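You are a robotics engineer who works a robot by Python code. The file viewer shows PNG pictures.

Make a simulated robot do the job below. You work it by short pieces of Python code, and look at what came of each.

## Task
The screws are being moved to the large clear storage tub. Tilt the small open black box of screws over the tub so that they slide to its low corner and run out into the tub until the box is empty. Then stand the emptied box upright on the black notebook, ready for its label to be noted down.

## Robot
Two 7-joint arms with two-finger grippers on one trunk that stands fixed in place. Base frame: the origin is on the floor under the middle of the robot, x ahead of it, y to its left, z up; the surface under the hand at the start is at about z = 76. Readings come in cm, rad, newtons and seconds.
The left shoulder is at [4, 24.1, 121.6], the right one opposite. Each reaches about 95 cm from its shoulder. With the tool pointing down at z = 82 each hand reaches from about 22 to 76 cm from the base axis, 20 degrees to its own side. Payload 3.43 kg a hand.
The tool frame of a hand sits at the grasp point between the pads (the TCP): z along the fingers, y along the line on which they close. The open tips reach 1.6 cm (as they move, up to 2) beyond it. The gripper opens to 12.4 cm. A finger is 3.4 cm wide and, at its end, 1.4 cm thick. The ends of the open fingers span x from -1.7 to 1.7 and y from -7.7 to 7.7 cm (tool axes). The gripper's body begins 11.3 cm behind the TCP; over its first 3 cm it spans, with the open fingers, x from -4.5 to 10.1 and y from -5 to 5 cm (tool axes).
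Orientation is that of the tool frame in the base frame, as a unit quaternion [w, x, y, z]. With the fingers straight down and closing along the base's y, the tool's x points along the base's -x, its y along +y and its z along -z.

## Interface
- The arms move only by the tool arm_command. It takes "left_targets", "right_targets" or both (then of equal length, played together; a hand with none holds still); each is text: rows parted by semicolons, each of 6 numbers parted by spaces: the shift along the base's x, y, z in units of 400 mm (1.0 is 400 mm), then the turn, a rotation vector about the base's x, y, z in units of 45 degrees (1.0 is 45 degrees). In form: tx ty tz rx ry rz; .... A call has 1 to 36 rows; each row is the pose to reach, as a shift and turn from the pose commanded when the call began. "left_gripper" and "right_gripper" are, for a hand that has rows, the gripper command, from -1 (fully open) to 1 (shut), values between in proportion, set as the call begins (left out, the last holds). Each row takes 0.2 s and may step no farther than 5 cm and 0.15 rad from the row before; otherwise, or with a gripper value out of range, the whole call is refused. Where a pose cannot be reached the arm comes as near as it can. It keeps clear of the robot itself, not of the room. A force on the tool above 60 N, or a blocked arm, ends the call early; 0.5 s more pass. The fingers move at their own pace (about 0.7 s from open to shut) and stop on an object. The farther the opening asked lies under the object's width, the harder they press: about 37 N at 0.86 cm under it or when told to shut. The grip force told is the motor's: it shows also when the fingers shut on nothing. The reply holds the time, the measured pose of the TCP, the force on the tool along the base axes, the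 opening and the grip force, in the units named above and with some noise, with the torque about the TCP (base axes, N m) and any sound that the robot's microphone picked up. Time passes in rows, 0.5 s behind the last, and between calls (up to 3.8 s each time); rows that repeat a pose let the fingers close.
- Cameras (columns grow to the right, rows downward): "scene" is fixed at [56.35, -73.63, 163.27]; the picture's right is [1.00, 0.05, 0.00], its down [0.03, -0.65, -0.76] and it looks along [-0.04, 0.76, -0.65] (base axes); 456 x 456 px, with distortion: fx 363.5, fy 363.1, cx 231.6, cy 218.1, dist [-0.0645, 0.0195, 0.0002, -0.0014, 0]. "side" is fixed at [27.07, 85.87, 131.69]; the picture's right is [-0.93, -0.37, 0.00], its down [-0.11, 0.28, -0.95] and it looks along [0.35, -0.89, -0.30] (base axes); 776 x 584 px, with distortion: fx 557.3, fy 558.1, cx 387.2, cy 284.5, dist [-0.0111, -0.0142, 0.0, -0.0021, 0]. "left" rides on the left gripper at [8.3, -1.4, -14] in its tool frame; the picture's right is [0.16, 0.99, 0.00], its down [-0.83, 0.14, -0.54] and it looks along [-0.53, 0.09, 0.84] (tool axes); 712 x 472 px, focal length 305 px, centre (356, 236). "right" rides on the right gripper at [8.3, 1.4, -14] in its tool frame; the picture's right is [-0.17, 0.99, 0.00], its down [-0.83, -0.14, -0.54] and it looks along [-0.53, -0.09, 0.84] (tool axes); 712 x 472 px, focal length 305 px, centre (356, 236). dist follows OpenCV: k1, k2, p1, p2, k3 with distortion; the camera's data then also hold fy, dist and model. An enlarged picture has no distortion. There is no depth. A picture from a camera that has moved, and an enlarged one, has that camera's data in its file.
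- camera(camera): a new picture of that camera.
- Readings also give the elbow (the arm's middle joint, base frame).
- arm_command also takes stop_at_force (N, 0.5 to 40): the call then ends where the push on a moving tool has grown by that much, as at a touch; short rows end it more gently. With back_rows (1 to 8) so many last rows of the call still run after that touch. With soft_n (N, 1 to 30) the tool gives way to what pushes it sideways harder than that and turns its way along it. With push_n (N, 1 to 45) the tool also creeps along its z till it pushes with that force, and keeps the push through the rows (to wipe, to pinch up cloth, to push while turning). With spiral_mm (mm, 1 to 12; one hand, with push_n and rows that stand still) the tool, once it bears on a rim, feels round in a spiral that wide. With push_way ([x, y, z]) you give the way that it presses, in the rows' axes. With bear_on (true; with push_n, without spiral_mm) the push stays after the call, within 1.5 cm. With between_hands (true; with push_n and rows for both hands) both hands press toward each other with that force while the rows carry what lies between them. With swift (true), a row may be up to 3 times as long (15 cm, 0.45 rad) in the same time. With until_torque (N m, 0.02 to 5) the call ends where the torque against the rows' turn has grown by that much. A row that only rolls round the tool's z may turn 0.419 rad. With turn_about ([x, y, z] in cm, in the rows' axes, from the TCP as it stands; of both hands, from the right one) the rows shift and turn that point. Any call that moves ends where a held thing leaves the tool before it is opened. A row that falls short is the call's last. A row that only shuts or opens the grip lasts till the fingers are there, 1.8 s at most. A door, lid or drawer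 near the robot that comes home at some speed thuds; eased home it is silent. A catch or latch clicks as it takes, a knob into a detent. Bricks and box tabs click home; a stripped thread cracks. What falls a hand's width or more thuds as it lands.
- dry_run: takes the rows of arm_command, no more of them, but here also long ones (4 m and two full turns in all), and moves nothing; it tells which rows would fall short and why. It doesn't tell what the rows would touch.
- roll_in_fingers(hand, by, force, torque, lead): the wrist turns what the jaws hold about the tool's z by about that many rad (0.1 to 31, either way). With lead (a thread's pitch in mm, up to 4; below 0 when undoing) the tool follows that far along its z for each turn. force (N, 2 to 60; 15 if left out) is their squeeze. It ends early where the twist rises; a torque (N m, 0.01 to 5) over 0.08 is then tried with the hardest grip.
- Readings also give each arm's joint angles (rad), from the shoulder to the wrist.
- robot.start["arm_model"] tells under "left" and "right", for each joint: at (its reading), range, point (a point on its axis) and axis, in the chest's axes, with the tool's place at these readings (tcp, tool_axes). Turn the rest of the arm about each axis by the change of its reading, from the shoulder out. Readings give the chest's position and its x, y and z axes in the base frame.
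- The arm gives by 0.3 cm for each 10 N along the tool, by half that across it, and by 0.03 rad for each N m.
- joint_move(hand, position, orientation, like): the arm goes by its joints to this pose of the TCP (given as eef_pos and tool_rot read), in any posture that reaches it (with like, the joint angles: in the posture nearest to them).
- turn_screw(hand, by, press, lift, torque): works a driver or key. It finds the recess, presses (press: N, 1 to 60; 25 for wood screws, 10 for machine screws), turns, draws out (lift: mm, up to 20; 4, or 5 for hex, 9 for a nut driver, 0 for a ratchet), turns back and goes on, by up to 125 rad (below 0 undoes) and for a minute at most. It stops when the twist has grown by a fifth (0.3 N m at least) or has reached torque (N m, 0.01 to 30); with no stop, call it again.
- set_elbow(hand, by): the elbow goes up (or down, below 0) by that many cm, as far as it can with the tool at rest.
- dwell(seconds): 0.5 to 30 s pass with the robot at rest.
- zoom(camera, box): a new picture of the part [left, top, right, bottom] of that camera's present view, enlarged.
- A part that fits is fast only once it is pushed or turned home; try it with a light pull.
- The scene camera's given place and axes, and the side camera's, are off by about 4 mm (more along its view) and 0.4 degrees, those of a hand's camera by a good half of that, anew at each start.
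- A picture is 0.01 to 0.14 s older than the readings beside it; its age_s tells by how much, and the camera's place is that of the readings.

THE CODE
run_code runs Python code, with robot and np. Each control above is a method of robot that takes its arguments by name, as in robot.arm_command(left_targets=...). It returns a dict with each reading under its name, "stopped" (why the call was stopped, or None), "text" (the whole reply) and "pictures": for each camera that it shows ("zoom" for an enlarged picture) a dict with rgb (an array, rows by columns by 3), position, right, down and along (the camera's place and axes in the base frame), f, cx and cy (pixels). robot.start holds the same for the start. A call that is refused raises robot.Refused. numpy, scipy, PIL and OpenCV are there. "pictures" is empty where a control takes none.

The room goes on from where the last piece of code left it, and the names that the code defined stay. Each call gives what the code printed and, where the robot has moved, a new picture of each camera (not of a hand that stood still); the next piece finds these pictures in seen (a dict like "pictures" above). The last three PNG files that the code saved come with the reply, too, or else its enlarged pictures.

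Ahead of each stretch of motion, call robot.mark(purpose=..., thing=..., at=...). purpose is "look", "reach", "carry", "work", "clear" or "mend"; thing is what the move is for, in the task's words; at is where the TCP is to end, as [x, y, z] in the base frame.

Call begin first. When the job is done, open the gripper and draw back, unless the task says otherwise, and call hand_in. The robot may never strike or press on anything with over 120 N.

Request:
begin()

```text
The code runs in /workdir/runs/start0.
time_s: 0.0
left_eef_pos: [31.31, 13.27, 133.67]
left_tool_rot: [0.0, -0.001, 1.0, -0.001]
left_contact_force: [0.2, 1.6, 0.3]
left_wrist_torque: [0.0, 0.0, 0.03]
left_grip_width: 12.38
left_finger_force: 0.1
left_joint angles: [2.412, 0.637, -1.459, 1.859, -1.642, 2.44, -2.663]
left_elbow: [24.65, 43.57, 145.19]
right_eef_pos: [30.18, -15.74, 130.91]
right_tool_rot: [0.0, 0.001, 1.0, 0.001]
right_contact_force: [-1.0, -0.2, -0.4]
right_wrist_torque: [0.03, 0.02, -0.01]
right_grip_width: 12.41
right_finger_force: 0.0
right_joint angles: [2.267, 0.714, -1.306, 1.986, -1.738, 2.517, -2.627]
right_elbow: [26.05, -45.87, 141.14]
chest position: [-0.1, 0.06, 121.54]
chest axes: [[1.0, 0.0, 0.0], [0.0, 1.0, 0.0], [0.0, 0.0, 1.0]]
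at 0 s; pictures: scene, right, left, side
```

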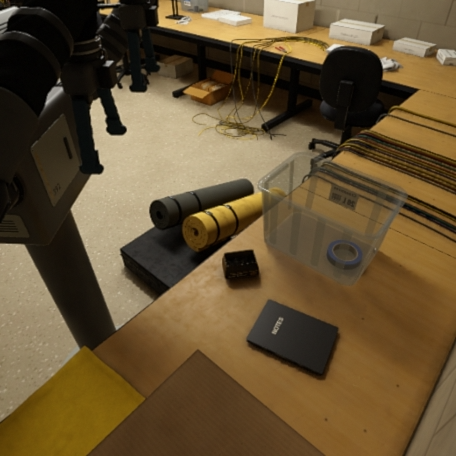

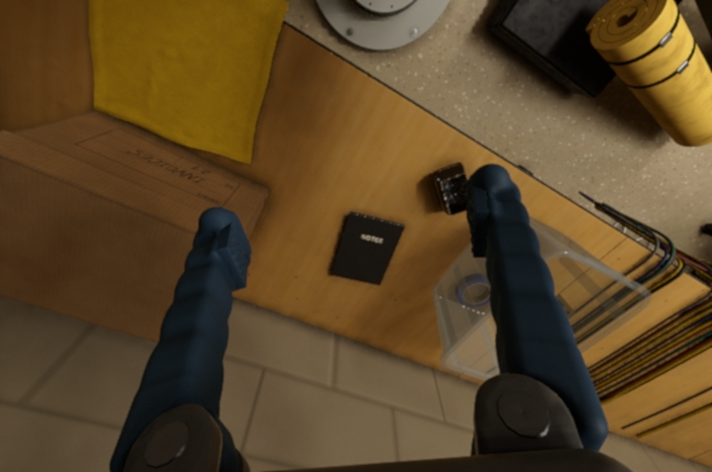

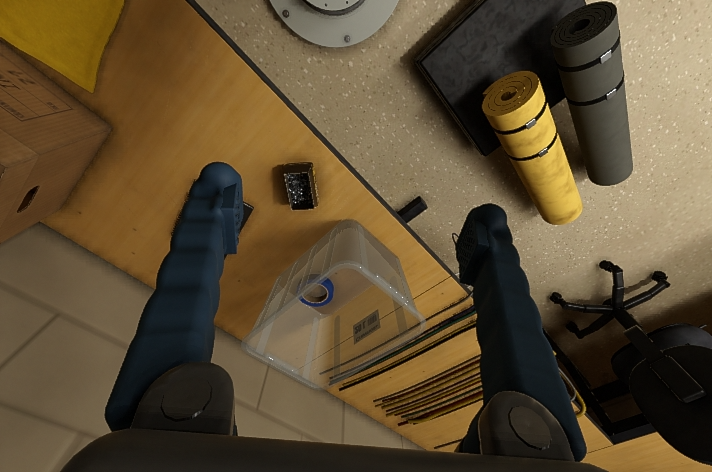

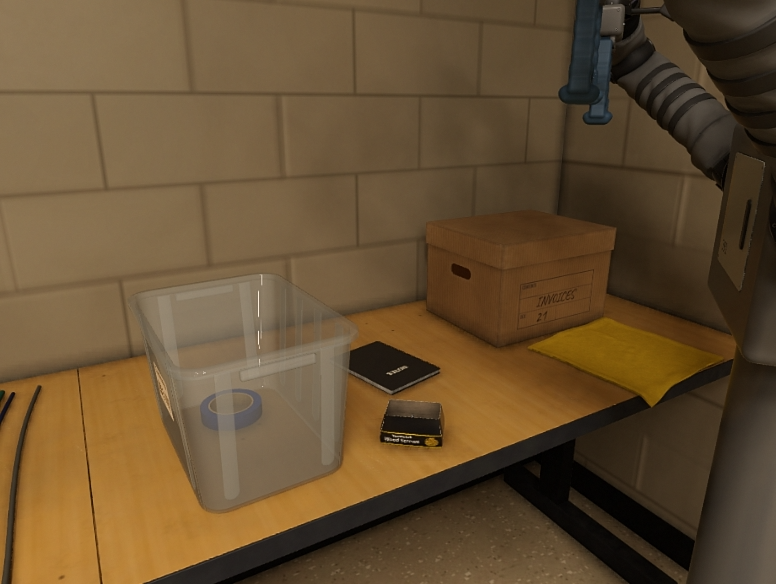

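```python
from PIL import Image
import cv2
print(robot.start.keys())
for k,p in robot.start['pictures'].items():
    print(k,{a:(b if a!='rgb' else b.shape) for a,b in p.items()})
print(robot.start['arm_model'])
Z={}
Z['side_box']=robot.zoom(camera='side',box=[360,370,470,470])['pictures']['zoom']
Z['scene_box']=robot.zoom(camera='scene',box=[205,230,281,306])['pictures']['zoom']
Z['left_box']=robot.zoom(camera='left',box=[255,140,345,230])['pictures']['zoom']
for k,p in Z.items():
    print(k,{a:(b if a!='rgb' else b.shape) for a,b in p.items()})
    Image.fromarray(p['rgb']).save(k+'.png')
```

```text
dict_keys(['stopped', 'text', 'time_s', 'left_eef_pos', 'left_tool_rot', 'left_contact_force', 'left_wrist_torque', 'left_grip_width', 'left_finger_force', 'left_joint angles', 'left_elbow', 'right_eef_pos', 'right_tool_rot', 'right_contact_force', 'right_wrist_torque', 'right_grip_width', 'right_finger_force', 'right_joint angles', 'right_elbow', 'chest position', 'chest axes', 'pictures', 'arm_model'])
scene {'position': array([ 56.35, -73.63, 163.27]), 'right': array([0.9987, 0.0504, 0.    ]), 'down': array([ 0.0327, -0.648 , -0.7609]), 'along': array([-0.0384,  0.7599, -0.6489]), 'f': 363.5, 'cx': 231.6, 'cy': 218.1, 'fy': 363.1, 'dist': array([-0.0645,  0.0195,  0.0002, -0.0014,  0.    ]), 'model': 'radial', 'age_s': 0.061, 'rgb': (456, 456, 3)}
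right {'position': array([ 21.94, -14.37, 144.71]), 'right': array([0.1671, 0.986 , 0.0025]), 'down': array([ 0.8311, -0.1421,  0.5378]), 'along': array([ 0.5305, -0.0878, -0.8431]), 'f': 305.2, 'cx': 356.0, 'cy': 236.0, 'age_s': 0.052, 'rgb': (472, 712, 3)}
left {'position': array([ 23.17,  11.96, 147.59]), 'right': array([-1.659e-01,  9.861e-01, -3.000e-04]), 'down': array([0.8304, 0.1399, 0.5394]), 'along': array([ 0.532 ,  0.0893, -0.8421]), 'f': 305.2, 'cx': 356.0, 'cy': 236.0, 'age_s': 0.031, 'rgb': (472, 712, 3)}
side {'position': array([ 27.07,  85.87, 131.69]), 'right': array([-0.9298, -0.3681,  0.    ]), 'down': array([-0.1108,  0.28  , -0.9536]), 'along': array([ 0.351 , -0.8866, -0.3011]), 'f': 557.3, 'cx': 387.2, 'cy': 284.5, 'fy': 558.1, 'dist': array([-0.0111, -0.0142,  0.    , -0.0021,  0.    ]), 'model': 'radial', 'age_s': 0.093, 'rgb': (584, 776, 3)}
{'left': {'at': [2.41274, 0.63652, -1.45892, 1.85808, -1.64253, 2.44014, -2.66337], 'range': [[-1.15192, 2.96706], [-0.40143, 2.56563], [-2.56563, 2.56563], [0.03491, 2.51327], [-2.86234, 2.86234], [-2.86234, 2.86234], [-3.00197, 3.00197]], 'point': [[4.0, 16.83, 0.0], [4.0, 24.12, 0.0], [9.88, 30.66, 6.59], [24.58, 43.4, 23.58], [28.01, 34.52, 29.28], [31.31, 13.37, 36.61], [31.31, 13.36, 31.11]], 'axis': [[0.0, -1.0, 0.0], [-0.746, 0.0, 0.666], [-0.5356, -0.5944, -0.5999], [0.7855, -0.0898, -0.6123], [-0.1456, 0.9348, -0.324], [0.3978, 0.77, 0.4989], [0.0003, 0.0015, 1.0]], 'slides': [False, False, False, False, False, False, False], 'tcp': [31.3, 13.34, 12.11], 'tool_axes': [[-1.0, -0.001, 0.0003], [-0.001, 1.0, -0.0015], [-0.0003, -0.0015, -1.0]]}, 'right': {'at': [2.26683, 0.71436, -1.30568, 1.98601, -1.738, 2.51607, -2.62655], 'range': [[-1.15192, 2.96706], [-0.40143, 2.56563], [-2.56563, 2.56563], [0.03491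, 2.51327], [-2.86234, 2.86234], [-2.86234, 2.86234], [-3.00197, 3.00197]], 'point': [[4.0, -16.84, 0.0], [4.0, -24.13, 0.0], [10.37, -31.32, 5.32], [26.23, -45.84, 19.64], [28.89, -36.88, 25.61], [30.16, -15.8, 33.75], [30.16, -15.79, 28.25]], 'axis': [[0.0, -1.0, 0.0], [0.6412, 0.0, -0.7674], [0.5798, -0.6551, 0.4844], [-0.7505, -0.1979, 0.6306], [0.0564, 0.9314, 0.3595], [-0.4258, 0.7551, -0.4984], [-0.0006, 0.002, -1.0]], 'slides': [False, False, False, False, False, False, False], 'tcp': [30.15, -15.76, 9.25], 'tool_axes': [[-1.0, 0.0012, 0.0006], [0.0012, 1.0, 0.002], [-0.0006, 0.002, -1.0]]}}
side_box {'position': array([ 27.07,  85.87, 131.69]), 'right': array([-0.9298, -0.3681,  0.    ]), 'down': array([-0.1108,  0.28  , -0.9536]), 'along': array([ 0.351 , -0.8866, -0.3011]), 'f': 3244.2, 'cx': 225.1, 'cy': -497.2, 'age_s': 0.093, 'rgb': (584, 776, 3)}
scene_box {'position': array([ 56.35, -73.63, 163.27]), 'right': array([0.9987, 0.0504, 0.    ]), 'down': array([ 0.0327, -0.648 , -0.7609]), 'along': array([-0.0384,  0.7599, -0.6489]), 'f': 2166.8, 'cx': 159.3, 'cy': -71.4, 'age_s': 0.061, 'rgb': (456, 456, 3)}
left_box {'position': array([ 23.17,  11.96, 147.59]), 'right': array([-1.659e-01,  9.861e-01, -3.000e-04]), 'down': array([0.8304, 0.1399, 0.5394]), 'along': array([ 0.532 ,  0.0893, -0.8421]), 'f': 1600.5, 'cx': 649.7, 'cy': 503.5, 'age_s': 0.031, 'rgb': (472, 712, 3)}
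at 0 s; pictures: side_box.png, scene_box.png, left_box.png
```

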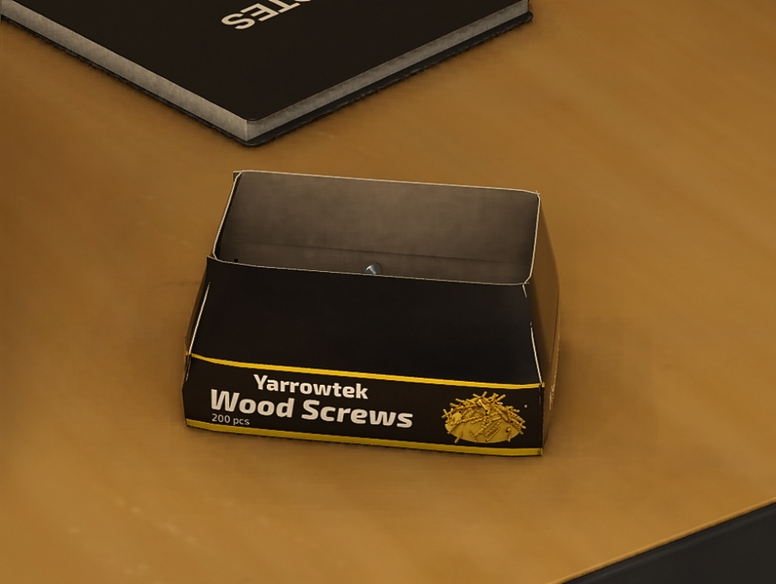

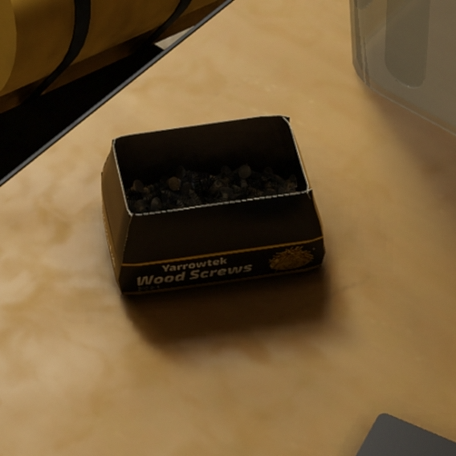

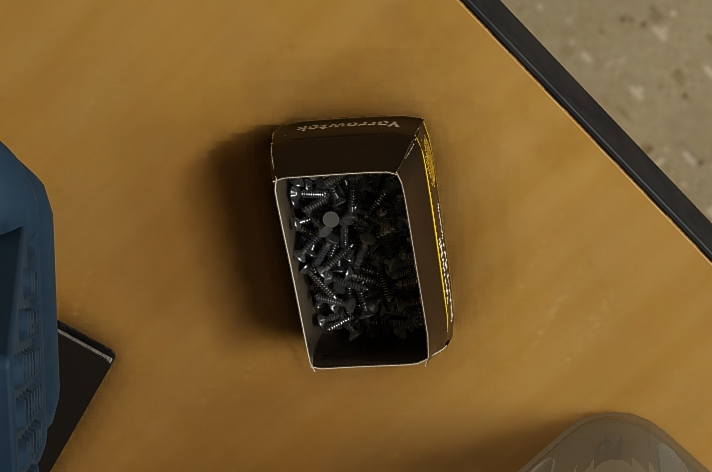

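```python
def ray(p,u,v):
    f=p['f']; fy=p.get('fy',f)
    if p.get('dist') is not None:
        K=np.array([[f,0,p['cx']],[0,fy,p['cy']],[0,0,1.]])
        x,y=cv2.undistortPoints(np.array([[[u,v]]],float),K,np.array(p['dist'],float))[0,0]
    else:
        x=(u-p['cx'])/f; y=(v-p['cy'])/fy
    d=np.array(p['along'])+x*np.array(p['right'])+y*np.array(p['down'])
    return np.array(p['position'],float), d/np.linalg.norm(d)
def onz(p,u,v,z):
    o,d=ray(p,u,v); return o+d*(z-o[2])/d[2]
def tri(*obs):
    A=np.zeros((3,3));b=np.zeros(3);rs=[]
    for p,u,v in obs:
        o,d=ray(p,u,v);M=np.eye(3)-np.outer(d,d);A+=M;b+=M@o;rs.append((o,M))
    X=np.linalg.solve(A,b)
    return X,[round(float(np.linalg.norm(M@(X-o))),2) for o,M in rs]
def proj(p,X):
    X=np.array(X,float)-np.array(p['position'])
    c=np.array([X@p['right'],X@p['down'],X@p['along']])
    f=p['f']; fy=p.get('fy',f)
    if p.get('dist') is not None:
        K=np.array([[f,0,p['cx']],[0,fy,p['cy']],[0,0,1.]])
        return cv2.projectPoints(c.reshape(1,3),np.zeros(3),np.zeros(3),K,np.array(p['dist'],float))[0].ravel()
    return np.array([p['cx']+f*c[0]/c[2],p['cy']+fy*c[1]/c[2]])
np.set_printoptions(precision=2,suppress=True)
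sb,cb,lb=Z['side_box'],Z['scene_box'],Z['left_box']
# top corners
print('-x,-y',tri((sb,539,193),(cb,131,214),(lb,275,179)))
print('+x,-y',tri((sb,237,171),(cb,309,191),(lb,313,369)))
print('-x,+y',tri((sb,527,284),(cb,113,139),(lb,398,173)))
print('+x,+y',tri((sb,209,257),(cb,287,117),(lb,428,362)))
for z in [75.5,76,76.5]:
  print(z,'side bottom',onz(sb,186,425,z),onz(sb,542,456,z),'scene bottom',onz(cb,122,294,z),onz(cb,323,266,z))
Z['side_tub']=robot.zoom(camera='side',box=[100,250,400,530])['pictures']['zoom']
Z['scene_tub']=robot.zoom(camera='scene',box=[245,130,420,305])['pictures']['zoom']
Z['left_tub']=robot.zoom(camera='left',box=[225,200,445,400])['pictures']['zoom']
for k in ['side_tub','scene_tub','left_tub']:
    Image.fromarray(Z[k]['rgb']).save(k+'.png')
```

```text
-x,-y (array([51.02,  0.03, 81.47]), [0.31, 0.19, 0.17])
+x,-y (array([60.08,  2.12, 81.44]), [0.23, 0.13, 0.21])
-x,+y (array([49.82,  5.25, 81.47]), [0.28, 0.15, 0.21])
+x,+y (array([58.89,  7.34, 81.48]), [0.22, 0.17, 0.2])
75.5 side bottom [59.55  7.05 75.5 ] [49.07  4.64 75.5 ] scene bottom [50.69 -0.25 75.5 ] [61.17  2.18 75.5 ]
76 side bottom [59.26  7.76 76.  ] [48.88  5.37 76.  ] scene bottom [50.73 -0.67 76.  ] [61.14  1.75 76.  ]
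76.5 side bottom [58.97  8.46 76.5 ] [48.68  6.09 76.5 ] scene bottom [50.76 -1.09 76.5 ] [61.12  1.32 76.5 ]
at 0 s; pictures: side_tub.png, scene_tub.png, left_tub.png
```

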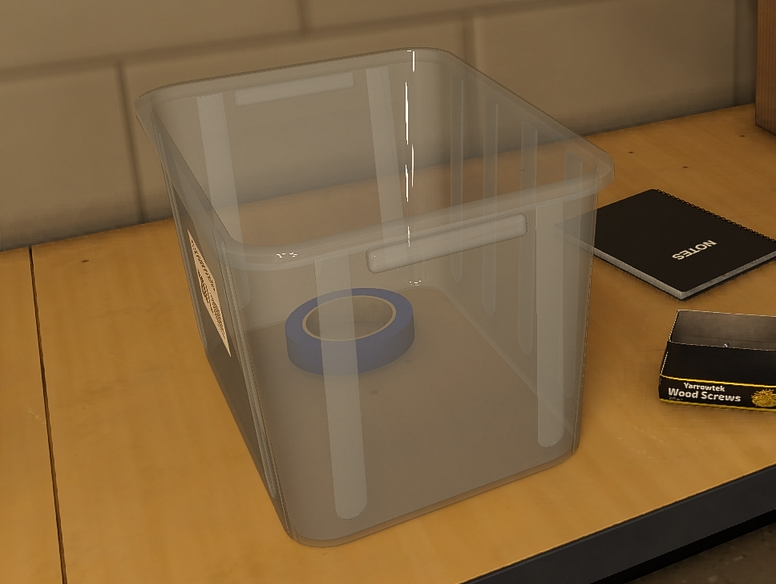

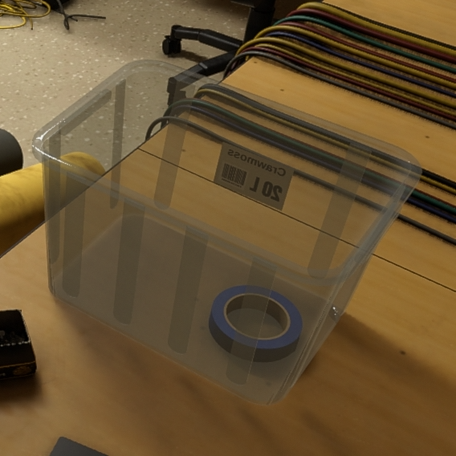

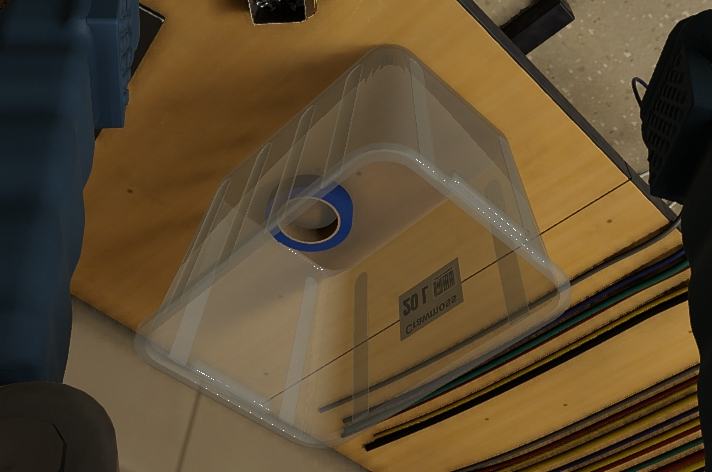

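```python
st,ct,lt=Z['side_tub'],Z['scene_tub'],Z['left_tub']
print('B',tri((st,608,172),(ct,34,148),(lt,390,144)))
print('A',tri((st,250,263),(ct,140,61),(lt,570,293)))
print('C',tri((st,430,48),(ct,325,285),(lt,136,345)))
print('D',tri((st,138,98),(ct,421,169),(lt,315,449)))
print('tape',tri((st,350,316),(ct,256,314),(lt,310,220)))
Z['side_nb']=robot.zoom(camera='side',box=[335,325,455,410])['pictures']['zoom']
Z['scene_nb']=robot.zoom(camera='scene',box=[238,285,348,395])['pictures']['zoom']
Z['right_nb']=robot.zoom(camera='right',box=[310,150,490,295])['pictures']['zoom']
for k in ['side_nb','scene_nb','right_nb']:
    Image.fromarray(Z[k]['rgb']).save(k+'.png')
```

```text
B (array([59.68, 16.47, 99.68]), [0.32, 0.3, 0.34])
A (array([74.16, 36.65, 99.79]), [0.17, 0.09, 0.08])
C (array([88.72, -5.34, 99.87]), [0.3, 0.47, 0.49])
D (array([104.81,  14.95,  99.45]), [0.07, 0.34, 0.3])
tape (array([88.69, 10.32, 79.17]), [0.26, 0.21, 0.23])
at 0 s; pictures: side_nb.png, scene_nb.png, right_nb.png
```

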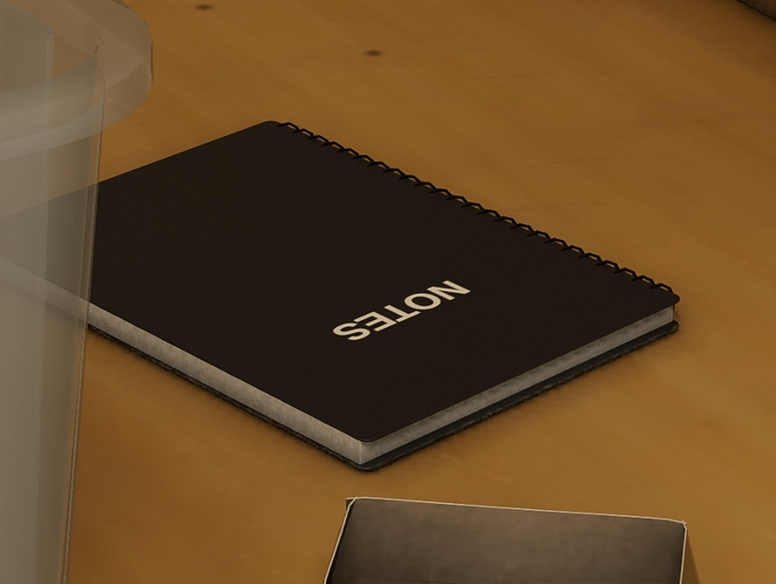

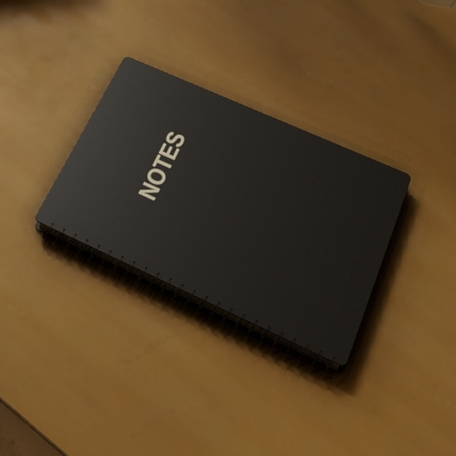

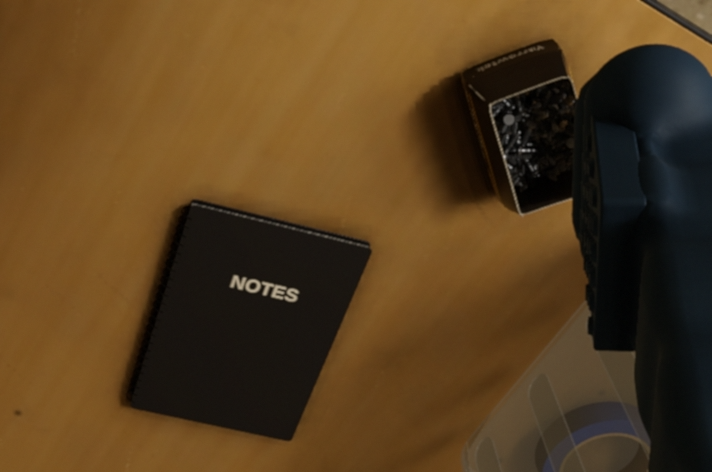

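```python
sn,cn,rn=Z['side_nb'],Z['scene_nb'],Z['right_nb']
N=[tri((sn,366,442),(cn,126,56),(rn,371,250)),
tri((sn,681,298),(cn,34,220),(rn,190,206)),
tri((sn,273,120),(cn,345,367),(rn,127,402)),
tri((cn,412,175),(rn,292,441))]
for n in N: print(n)
print(np.mean([n[0] for n in N],axis=0))
print('nb bottom',tri((sn,680,330),(cn,36,232)))
print('box rim right cam',proj(rn,[51.02,.03,81.47]),proj(rn,[60.08,2.12,81.44]),proj(rn,[49.82,5.25,81.47]))
# box lower corners
print('band top -x,+y',tri((sb,543,385),(lb,425,136)))
print('band top -x,-y',tri((cb,122,264),(lb,273,145)))
print('bottom -x,+y',tri((sb,542,456),(lb,421,119)))
print('bottom -x,-y',tri((cb,122,294),(lb,274,128),(rn,463,72)))
a=robot.zoom(camera='left',box=[270,150,330,220])['pictures']['zoom']
im=np.clip((a['rgb']/255.)**0.55*255,0,255).astype('uint8');Image.fromarray(im).save('a.png')
a2=robot.zoom(camera='right',box=[415,150,485,225])['pictures']['zoom']
im=np.clip((a2['rgb']/255.)**0.55*255,0,255).astype('uint8');Image.fromarray(im).save('b.png')
im=np.clip((cb['rgb']/255.)**0.5*255,0,255).astype('uint8');Image.fromarray(im).resize((912,912),Image.BICUBIC).save('c.png')
```

```text
(array([63.69, -8.55, 77.24]), [0.23, 0.2, 0.06])
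(array([ 57.36, -21.94,  77.25]), [0.22, 0.16, 0.09])
(array([ 76.03, -30.87,  77.16]), [0.12, 0.41, 0.3])
(array([ 82.72, -17.21,  77.12]), [0.08, 0.08])
[ 69.95 -19.64  77.19]
nb bottom (array([ 57.43, -22.  ,  75.95]), [0.25, 0.25])
box rim right cam [491.03 104.89] [522.33 215.56] [569.63  75.98]
band top -x,+y (array([48.87,  6.19, 79.  ]), [0.18, 0.18])
band top -x,-y (array([50.81, -0.59, 78.31]), [0.07, 0.07])
bottom -x,+y (array([49.02,  5.71, 76.32]), [0.26, 0.26])
bottom -x,-y (array([50.71, -0.83, 76.24]), [0.04, 0.18, 0.21])
at 0 s; pictures: a.png, b.png, c.png
```

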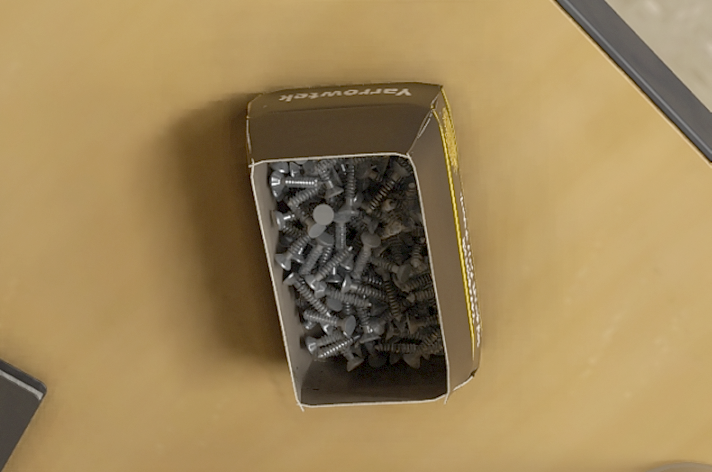

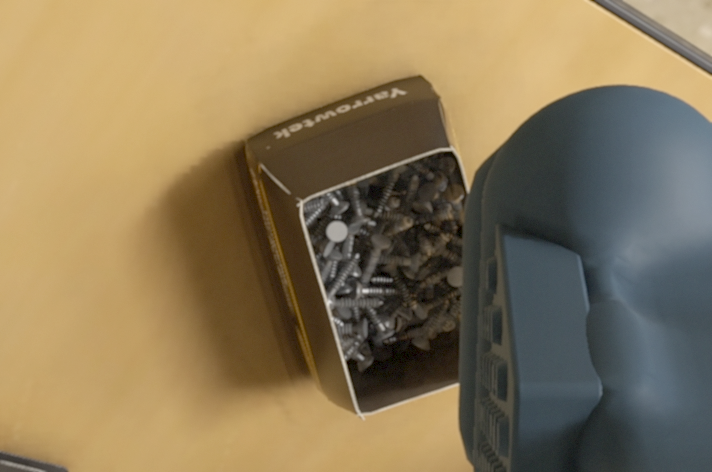

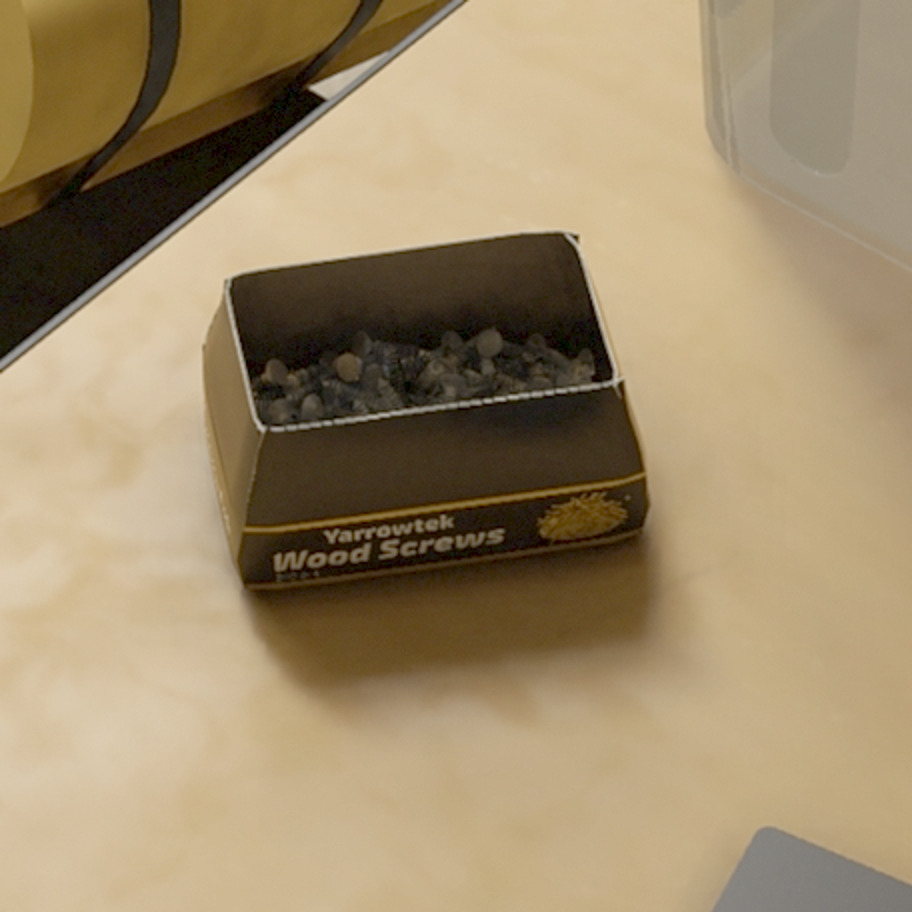

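```python
from scipy.spatial.transform import Rotation as Rot, Slerp
def q2R(q): return Rot.from_quat([q[1],q[2],q[3],q[0]]).as_matrix()
def Rz(d): return Rot.from_euler('z',d,degrees=True).as_matrix()
def RV(v): return Rot.from_rotvec(v).as_matrix()
S=robot.start
CH=np.array(S['chest position'])
def fk(hand,q,full=False):
    m=S['arm_model'][hand]; R=np.eye(3);t=np.zeros(3);pts=[];axs=[]
    for i in range(7):
        a=np.array(m['axis'][i]);a/=np.linalg.norm(a);p=np.array(m['point'][i])
        pts.append(R@p+t+CH);axs.append(R@a)
        Ri=RV(a*(q[i]-m['at'][i]))
        t=R@(p-Ri@p)+t;R=R@Ri
    P=R@np.array(m['tcp'])+t+CH; RR=R@np.array(m['tool_axes']).T
    return (P,RR,np.array(pts),np.array(axs)) if full else (P,RR)
print(fk('left',S['left_joint angles']))
# table edge, cardboard box
sc,sd,L0,R0=[S['pictures'][k] for k in ['scene','side','left','right']]
print('edge',onz(L0,200,12,76),onz(L0,400,222,76),onz(sd,150,582,76),onz(sd,640,394,76))
print('carton',tri((sd,503,249),(sc,198,350)),onz(sd,499,347,76),onz(sd,427,310,76),onz(sd,603,319,76))
def tool_in_box(a,top):
    a=np.radians(a); z=np.array([np.cos(a),0,-np.sin(a)]); x=np.array([np.sin(a),0,np.cos(a)])*(1 if top else -1)
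    return np.column_stack([x,np.cross(z,x),z])
def rows(P0,R0_,poses):
    out=[]
    for P,R in poses:
        d=(np.array(P)-P0)/40; r=Rot.from_matrix(R@R0_.T).as_rotvec()/(np.pi/4)
        out.append(' '.join('%.5f'%v for v in [*d,*r]))
    return '; '.join(out)
PL0=np.array(S['left_eef_pos']);RL0=q2R(S['left_tool_rot'])
PR0=np.array(S['right_eef_pos']);RR0=q2R(S['right_tool_rot'])
Rg=Rz(13)@tool_in_box(42,False)
r=robot.dry_run(left_targets=rows(PL0,RL0,[([48,2,88],Rg),([54,3.5,79],Rg)]))
print(r)
z=robot.zoom(camera='side',box=[530,0,680,135])['pictures']['zoom'];Image.fromarray(np.clip((z['rgb']/255.)**0.6*255,0,255).astype('uint8')).save('a.png')
z=robot.zoom(camera='scene',box=[0,0,190,190])['pictures']['zoom'];Image.fromarray(np.clip((z['rgb']/255.)**0.5*255,0,255).astype('uint8')).resize((912,912),Image.BICUBIC).save('b.png')
```

```text
(array([ 31.19,  13.42, 133.61]), array([[-1., -0., -0.],
       [-0.,  1., -0.],
       [ 0., -0., -1.]]))
edge [ 23.59 -17.96  76.  ] [61.98 30.54 76.  ] [74.28 46.2  76.  ] [ 16.2 -27.9  76. ]
carton (array([ 48.18, -38.95, 101.1 ]), [0.18, 0.18]) [ 47.77 -40.95  76.  ] [ 72.23 -59.56  76.  ] [ 24.36 -70.63  76.  ]
{'stopped': None, 'text': 'every row is in reach', 'every row is in reach': '', 'pictures': {}}
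at 0 s; pictures: scene, side, a.png, b.png
```

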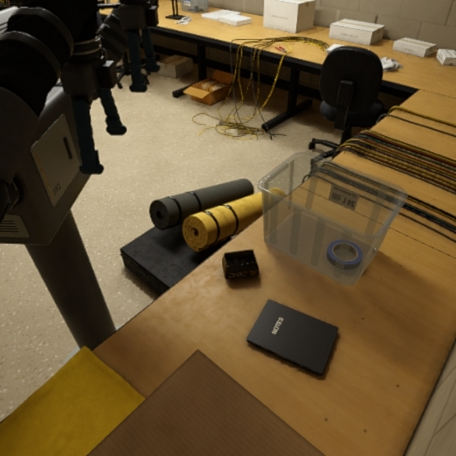

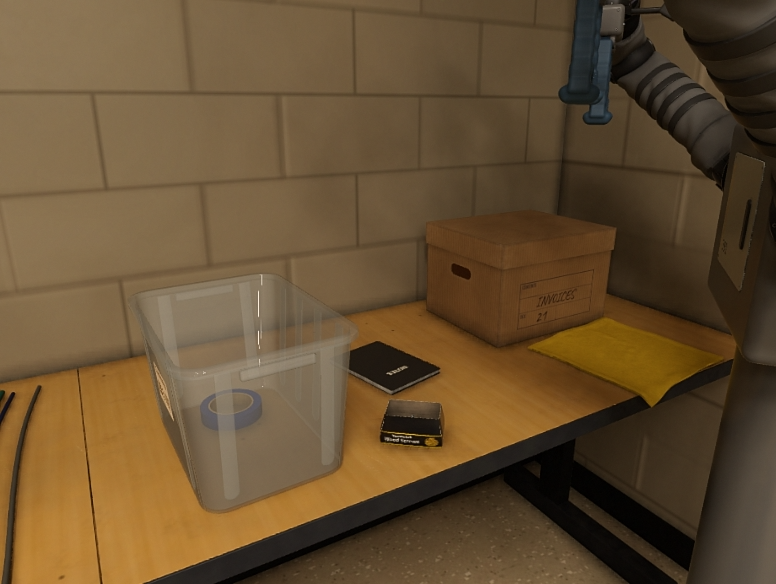

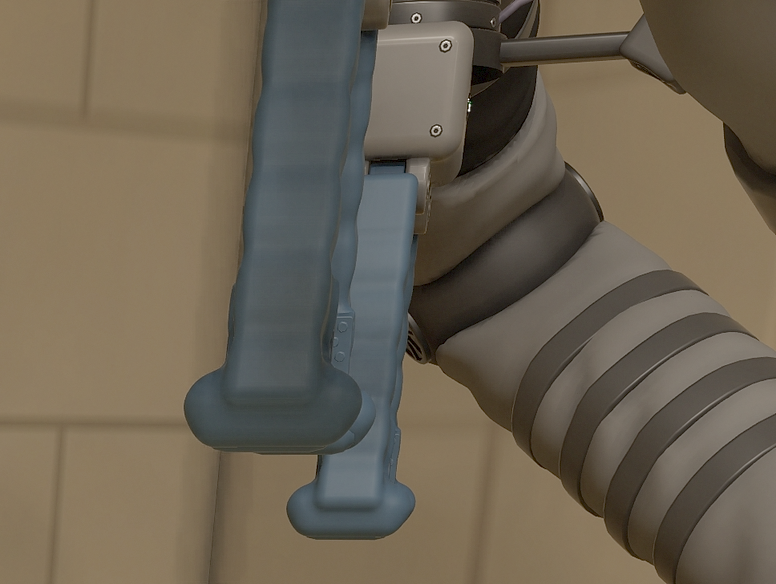

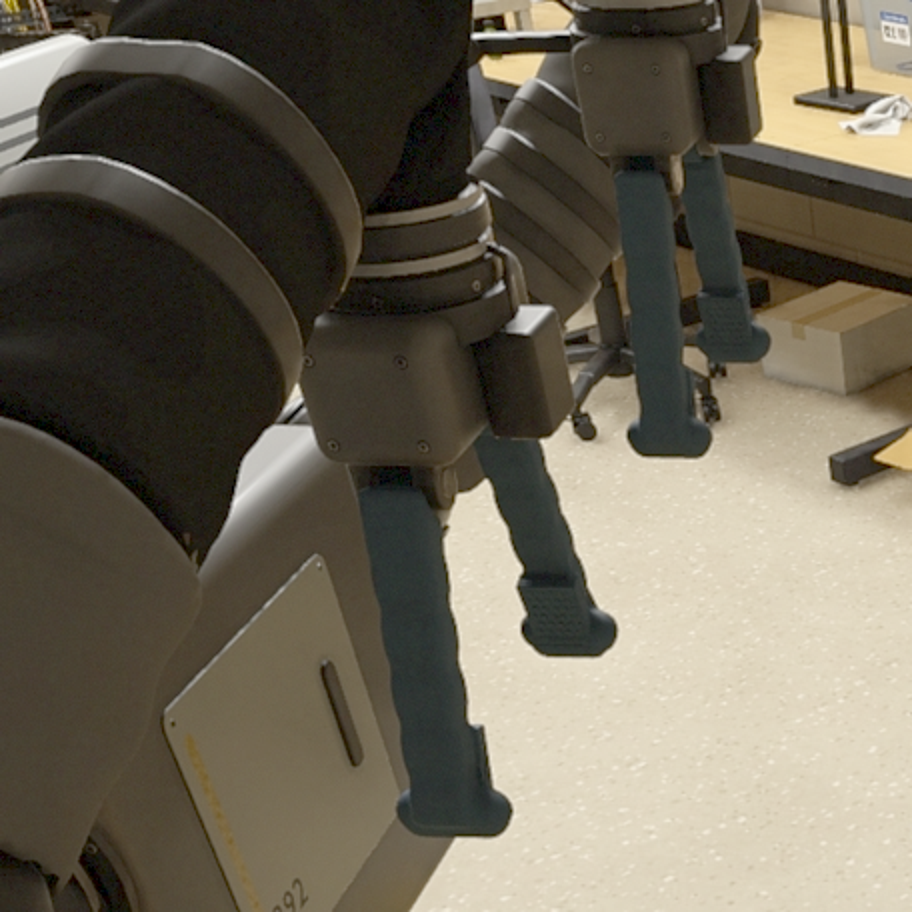

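```python
def ik(hand,q,P,R,it=30):
    q=np.array(q,float); rg=np.array(S['arm_model'][hand]['range'])
    for _ in range(it):
        p,r,pts,axs=fk(hand,q,True)
        e=np.r_[(P-p)/30,Rot.from_matrix(R@r.T).as_rotvec()]
        if np.linalg.norm(e)<1e-4: break
        J=np.vstack([np.cross(axs,p-pts).T/30,axs.T])
        dq=J.T@np.linalg.solve(J@J.T+1e-4*np.eye(6),e)
        q=np.clip(q+dq*min(1,0.3/np.abs(dq).max()),rg[:,0],rg[:,1])
    return q,np.linalg.norm(e)
def boxR(theta,phi,s,H,a):
    # box orientation: tilt theta toward the far corner (side s), tool heading H
    ph=np.radians(phi); d=np.array([np.cos(ph),s*np.sin(ph),0]); ax=np.cross([0,0,1],d)
    Rb=RV(ax*np.radians(theta)); z=Rb@tool_in_box(a,True)[:,2]
    return Rz(H-np.degrees(np.arctan2(z[1],z[0])))@Rb
def interp(poses,n=8):
    out=[]
    for (p0,r0),(p1,r1) in zip(poses[:-1],poses[1:]):
        v=Rot.from_matrix(r1@r0.T).as_rotvec()
        for k in range(1,n+1): out.append((np.array(p0)+(np.array(p1)-np.array(p0))*k/n,RV(v*k/n)@r0))
    return out
BC=np.array([54.95,3.69,78.9])
def plan(hand,a,top,s,H,rolldir=1,Hn=None):
    T=tool_in_box(a,top); Rg=Rz(13)@T
    P0,R0_=(PL0,RL0) if hand=='left' else (PR0,RR0)
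    pre=BC-Rg[:,2]*8+[0,0,2]
    ps=[]
    if top:
        Rm=Rz(13)@tool_in_box(60,False)@Rz(90*rolldir)
        ps.append(((P0+pre)/2,Rm))
    ps+= [(pre,Rg),(BC,Rg),(BC+[-2,0,28],Rg)]
    for th,z in [(0,108),(40,108),(80,108),(110,108),(135,110),(158,113)]:
        ps.append((np.array([73,19,z]),boxR(th,40,s,H,a)@T))
    for th,z in [(110,112),(60,110)]:
        ps.append((np.array([70,10,z]),boxR(th,40,s,H,a)@T))
    Hn=Hn if Hn is not None else (-25 if hand=='left' else 0)
    ps+=[(np.array([68,-12,105]),Rz(Hn)@T),(np.array([69,-19,80.2]),Rz(Hn)@T)]
    return P0,R0_,ps
import itertools
for hand,(a,top),s in itertools.product(['left','right'],[(42,False),(28,True)],[1,-1]):
  for rd in ([1,-1] if top else [1]):
    H=-10 if hand=='left' else 35
    P0,R0_,ps=plan(hand,a,top,s,H,rd)
    r=robot.dry_run(**{hand+'_targets':rows(P0,R0_,ps)})
    print(hand,a,top,'s',s,'rd',rd,len(ps),r['text'][:400])
```

```text
left 42 False s 1 rd 1 13 left hand would fall short: row 7, 8, 9, 10, 11 (row 7: joint 5 at its end (1 is at the shoulder); short by 0.2 cm and 0.192 rad; another posture of the arm reaches the last pose)
left 42 False s -1 rd 1 13 left hand would fall short: row 5, 6, 7, 8, 9, 10, 11, 12 (row 5: joint 7 at its end (1 is at the shoulder); short by 0.1 cm and 0.593 rad; another posture of the arm reaches the last pose)
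left 28 True s 1 rd 1 14 left hand would fall short: row 2, 3, 4, 5, 6, 7, 8, 9, 10, 11, 12, 13 (row 2: the arm would meet the robot's body; short by 17.0 cm and 1.082 rad; another posture of the arm reaches the last pose)
left 28 True s 1 rd -1 14 left hand would fall short: row 2, 3, 4, 5, 6, 7, 8, 9, 10, 11, 12, 13 (row 2: the arm would meet the robot's body; short by 7.8 cm and 1.396 rad; another posture of the arm reaches the last pose)
left 28 True s -1 rd 1 14 left hand would fall short: row 2, 3, 4, 5, 6, 7, 9, 10, 11, 14 (row 2: the arm would meet the robot's body; short by 17.0 cm and 1.082 rad; another posture of the arm reaches the last pose)
left 28 True s -1 rd -1 14 left hand would fall short: row 2, 3, 4, 5, 9, 10, 11, 14 (row 2: the arm would meet the robot's body; short by 7.8 cm and 1.396 rad; another posture of the arm reaches the last pose)
right 42 False s 1 rd 1 13 right hand would fall short: row 1, 2, 3, 5, 6, 7, 8, 9, 10, 11, 12, 13 (row 1: joint 3, 5 at its end (1 is at the shoulder); short by 4.0 cm and 0.07 rad; another posture of the arm reaches the last pose)
right 42 False s -1 rd 1 13 right hand would fall short: row 1, 2, 3, 7, 8, 9, 10, 13 (row 1: joint 3, 5 at its end (1 is at the shoulder); short by 4.0 cm and 0.07 rad; another posture of the arm reaches the last pose)
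right 28 True s 1 rd 1 14 right hand would fall short: row 2, 3, 4, 5, 9, 10, 11, 13, 14 (row 2: joint 4 at its end (1 is at the shoulder); short by 23.0 cm and 1.484 rad; another posture of the arm reaches the last pose)
right 28 True s 1 rd -1 14 right hand would fall short: row 1, 2, 3, 4, 5, 9, 10, 11, 13, 14 (row 1: joint 7 at its end (1 is at the shoulder); short by 11.4 cm and 0.82 rad; another posture of the arm reaches the last pose)
right 28 True s -1 rd 1 14 right hand would fall short: row 2, 3, 4, 5, 6, 7, 8, 9, 10, 11, 13, 14 (row 2: joint 4 at its end (1 is at the shoulder); short by 23.0 cm and 1.484 rad; another posture of the arm reaches the last pose)
right 28 True s -1 rd -1 14 right hand would fall short: row 1, 2, 3, 4, 5, 6, 9, 10, 11, 13, 14 (row 1: joint 7 at its end (1 is at the shoulder); short by 11.4 cm and 0.82 rad; another posture of the arm reaches the last pose)
at 0 s; pictures: scene, side
```

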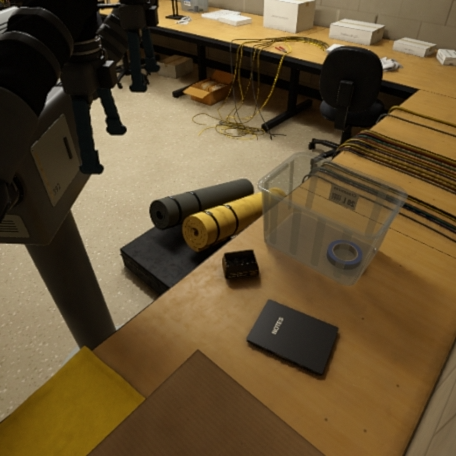

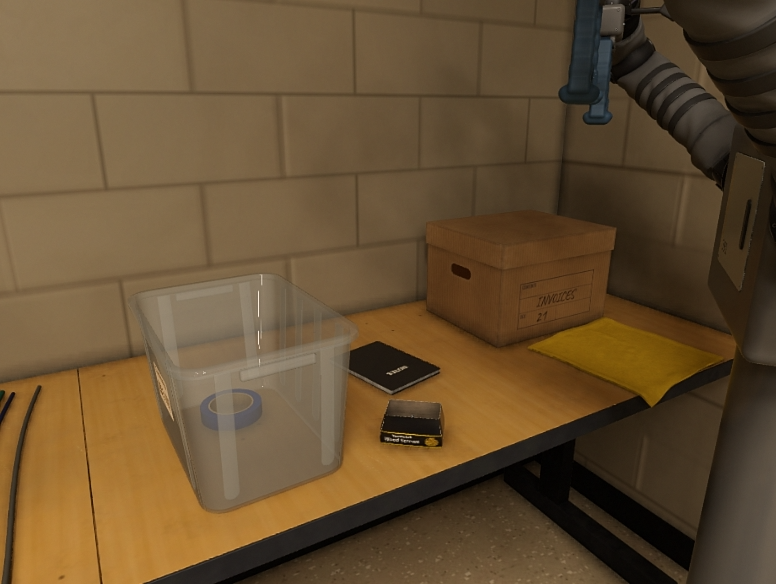

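```python
def follow(hand,poses,q0=None,n=8,show=True):
    q=np.array(S[hand+'_joint angles'] if q0 is None else q0,float)
    ps=[fk(hand,q)]+poses; out=[]
    for i,(p,r) in enumerate(interp(ps,n)):
        q,e=ik(hand,q,p,r); out.append(q)
        if show and (i+1)%n==0:
            pts=fk(hand,q,True)[2]
            print((i+1)//n,q,round(e,3),'elb',pts[3].round(0),'wr',pts[5].round(0))
    return out
for H in [-10,-36,15]:
    P0,R0_,ps=plan('left',42,False,1,H)
    print('H',H);follow('left',ps)
for H in [-55,-45,-36,-25,-10,0,10,20,30]:
    P0,R0_,ps=plan('left',42,False,1,H)
    print(H,robot.dry_run(left_targets=rows(P0,R0_,ps))['text'])
```

```text
H -10
1 [ 1.78 -0.07 -2.36  2.03 -2.86  1.73 -1.07] 0.001 elb [ 40.  19. 127.] wr [ 31.  -2. 103.]
2 [ 1.66 -0.09 -2.5   1.78 -2.86  1.49 -0.99] 0.0 elb [ 40.  19. 122.] wr [37. -0. 95.]
3 [ 2.26  0.12 -2.16  2.12 -2.39  1.53 -1.33] 0.0 elb [ 33.  26. 144.] wr [ 35.  -0. 123.]
4 [ 2.14  0.59 -2.34  1.68 -2.17  0.7  -2.08] 0.0 elb [ 32.  43. 137.] wr [ 55.  22. 124.]
5 [ 2.05  0.5  -2.16  1.37 -1.67  1.08 -1.76] 0.0 elb [ 34.  40. 135.] wr [ 61.  21. 130.]
6 [ 2.    0.67 -2.1   1.68 -2.25  0.88 -0.15] 0.0 elb [ 32.  45. 133.] wr [ 55.  22. 125.]
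7 [ 1.78  0.81 -2.    1.91 -2.86  0.98  0.77] 0.407 elb [ 31.  49. 126.] wr [ 49.  22. 116.]
8 [ 2.41 -0.4  -2.57  2.21 -2.86  1.46  2.66] 1.173 elb [ 28.   8. 144.] wr [ 31.   1. 112.]
9 [ 2.3  -0.4  -2.57  2.07 -2.86  1.81  2.82] 1.217 elb [ 30.   8. 142.] wr [ 33.  -2. 110.]
10 [ 2.29  0.28 -2.57  1.98 -2.86  1.03  1.46] 0.326 elb [ 32.  33. 143.] wr [ 46.  13. 120.]
11 [ 2.31  0.23 -2.5   1.54 -1.4   0.71 -0.72] 0.0 elb [ 32.  31. 144.] wr [ 56.  12. 130.]
12 [ 2.26 -0.22 -2.57  1.5  -1.99  0.34 -1.48] 0.0 elb [ 33.  14. 142.] wr [ 51.  -4. 121.]
13 [ 1.54 -0.37 -2.57  0.94 -2.42  0.5  -1.44] 0.0 elb [ 37.   9. 118.] wr [ 52. -11.  97.]
H -36
1 [ 1.78 -0.07 -2.36  2.03 -2.86  1.73 -1.07] 0.001 elb [ 40.  19. 127.] wr [ 31.  -2. 103.]
2 [ 1.66 -0.09 -2.5   1.78 -2.86  1.49 -0.99] 0.0 elb [ 40.  19. 122.] wr [37. -0. 95.]
3 [ 2.26  0.12 -2.16  2.12 -2.39  1.53 -1.33] 0.0 elb [ 33.  26. 144.] wr [ 35.  -0. 123.]
4 [ 1.92  0.78 -2.02  1.53 -1.55  0.64 -3.  ] 0.212 elb [ 31.  48. 130.] wr [ 58.  30. 124.]
5 [ 1.98  0.56 -2.08  1.26 -1.41  1.09 -2.46] 0.0 elb [ 34.  41. 133.] wr [ 64.  26. 130.]
6 [ 1.97  0.75 -2.1   1.53 -1.47  0.6  -1.12] 0.0 elb [ 31.  47. 131.] wr [ 58.  30. 125.]
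7 [ 1.58  0.95 -1.75  1.68 -2.24  0.2  -0.11] 0.0 elb [ 28.  52. 121.] wr [ 54.  33. 115.]
8 [ 0.89  0.88 -0.97  1.66 -2.53  0.01  0.07] 0.0 elb [ 25.  51. 107.] wr [ 53.  33. 108.]
9 [ 0.72  0.71 -0.76  1.53 -2.42 -0.37  0.18] 0.0 elb [ 25.  46. 101.] wr [ 55.  32. 103.]
10 [ 1.28  0.83 -1.25  1.84 -2.53  0.67 -0.2 ] 0.0 elb [ 30.  49. 115.] wr [ 51.  24. 119.]
11 [ 1.82  0.58 -1.71  1.47 -1.86  1.19 -1.47] 0.0 elb [ 35.  42. 129.] wr [ 59.  18. 130.]
12 [ 1.89  0.1  -2.01  1.5  -2.32  0.92 -2.05] 0.0 elb [ 39.  25. 132.] wr [ 51.  -4. 121.]
13 [ 1.37 -0.21 -2.12  0.94 -2.64  0.72 -1.86] 0.0 elb [ 38.  14. 113.] wr [ 52. -11.  97.]
H 15
1 [ 1.78 -0.07 -2.36  2.03 -2.86  1.73 -1.07] 0.001 elb [ 40.  19. 127.] wr [ 31.  -2. 103.]
2 [ 1.66 -0.09 -2.5   1.78 -2.86  1.49 -0.99] 0.0 elb [ 40.  19. 122.] wr [37. -0. 95.]
3 [ 2.26  0.12 -2.16  2.12 -2.39  1.53 -1.33] 0.0 elb [ 33.  26. 144.] wr [ 35.  -0. 123.]
4 [ 2.13  0.4  -2.32  1.63 -2.31  1.14 -1.76] 0.0 elb [ 34.  36. 138.] wr [ 55.  14. 124.]
5 [ 2.    0.42 -2.07  1.33 -1.96  1.36 -1.31] 0.0 elb [ 36.  37. 134.] wr [ 62.  16. 130.]
6 [ 1.93  0.52 -2.    1.62 -2.53  1.39  0.12] 0.0 elb [ 35.  40. 132.] wr [ 56.  14. 125.]
7 [ 2.17  0.21 -2.57  1.81 -2.86  1.31  1.34] 0.082 elb [ 35.  30. 140.] wr [ 50.  12. 116.]
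8 [ 2.19 -0.12 -2.57  1.86 -2.86  1.63  1.9 ] 0.572 elb [ 35.  18. 141.] wr [ 44.   1. 113.]
9 [ 2.18 -0.4  -2.57  1.86 -2.86  1.91  2.24] 0.933 elb [ 32.   8. 138.] wr [ 38.  -6. 108.]
10 [ 2.26  0.03 -2.52  1.81 -2.72  1.38  1.3 ] 0.0 elb [ 34.  23. 143.] wr [ 47.   4. 120.]
11 [ 2.28  0.12 -2.45  1.46 -1.61  1.03 -0.3 ] 0.0 elb [ 33.  26. 143.] wr [ 57.   6. 130.]
12 [ 2.26 -0.22 -2.57  1.5  -1.99  0.34 -1.48] 0.001 elb [ 33.  14. 142.] wr [ 51.  -4. 121.]
13 [ 1.54 -0.37 -2.57  0.94 -2.42  0.5  -1.44] 0.0 elb [ 37.   9. 118.] wr [ 52. -11.  97.]
-55 left hand would fall short: row 4, 5 (row 4: joint 7 at its end (1 is at the shoulder); short by 6.1 cm and 0.297 rad; another posture of the arm reaches the last pose)
-45 left hand would fall short: row 4, 5 (row 4: joint 7 at its end (1 is at the shoulder); short by 3.9 cm and 0.157 rad; another posture of the arm reaches the last pose)
-36 left hand would fall short: row 4, 5 (row 4: joint 7 at its end (1 is at the shoulder); short by 1.3 cm and 0.052 rad; another posture of the arm reaches the last pose)
-25 left hand would fall short: row 10 (row 10: joint 5 at its end (1 is at the shoulder); short by 2.2 cm and 0.209 rad; another posture of the arm reaches the last pose)
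-10 left hand would fall short: row 7, 8, 9, 10, 11 (row 7: joint 5 at its end (1 is at the shoulder); short by 0.2 cm and 0.192 rad; another posture of the arm reaches the last pose)
0 left hand would fall short: row 7, 8, 9, 10, 11 (row 7: joint 5 at its end (1 is at the shoulder); short by 0.1 cm and 0.244 rad; another posture of the arm reaches the last pose)
10 left hand would fall short: row 7, 8, 9, 10 (row 7: joint 3, 5 at its end (1 is at the shoulder); short by 0.2 cm and 0.14 rad; another posture of the arm reaches the last pose)
20 left hand would fall short: row 8, 9, 10 (row 8: joint 3, 5 at its end (1 is at the shoulder); short by 1.9 cm and 0.576 rad; another posture of the arm reaches the last pose)
30 left hand would fall short: row 8, 9, 10 (row 8: joint 7 at its end (1 is at the shoulder); short by 1.1 cm and 3.351 rad; another posture of the arm reaches the last pose)
at 0 s; pictures: scene, side
```

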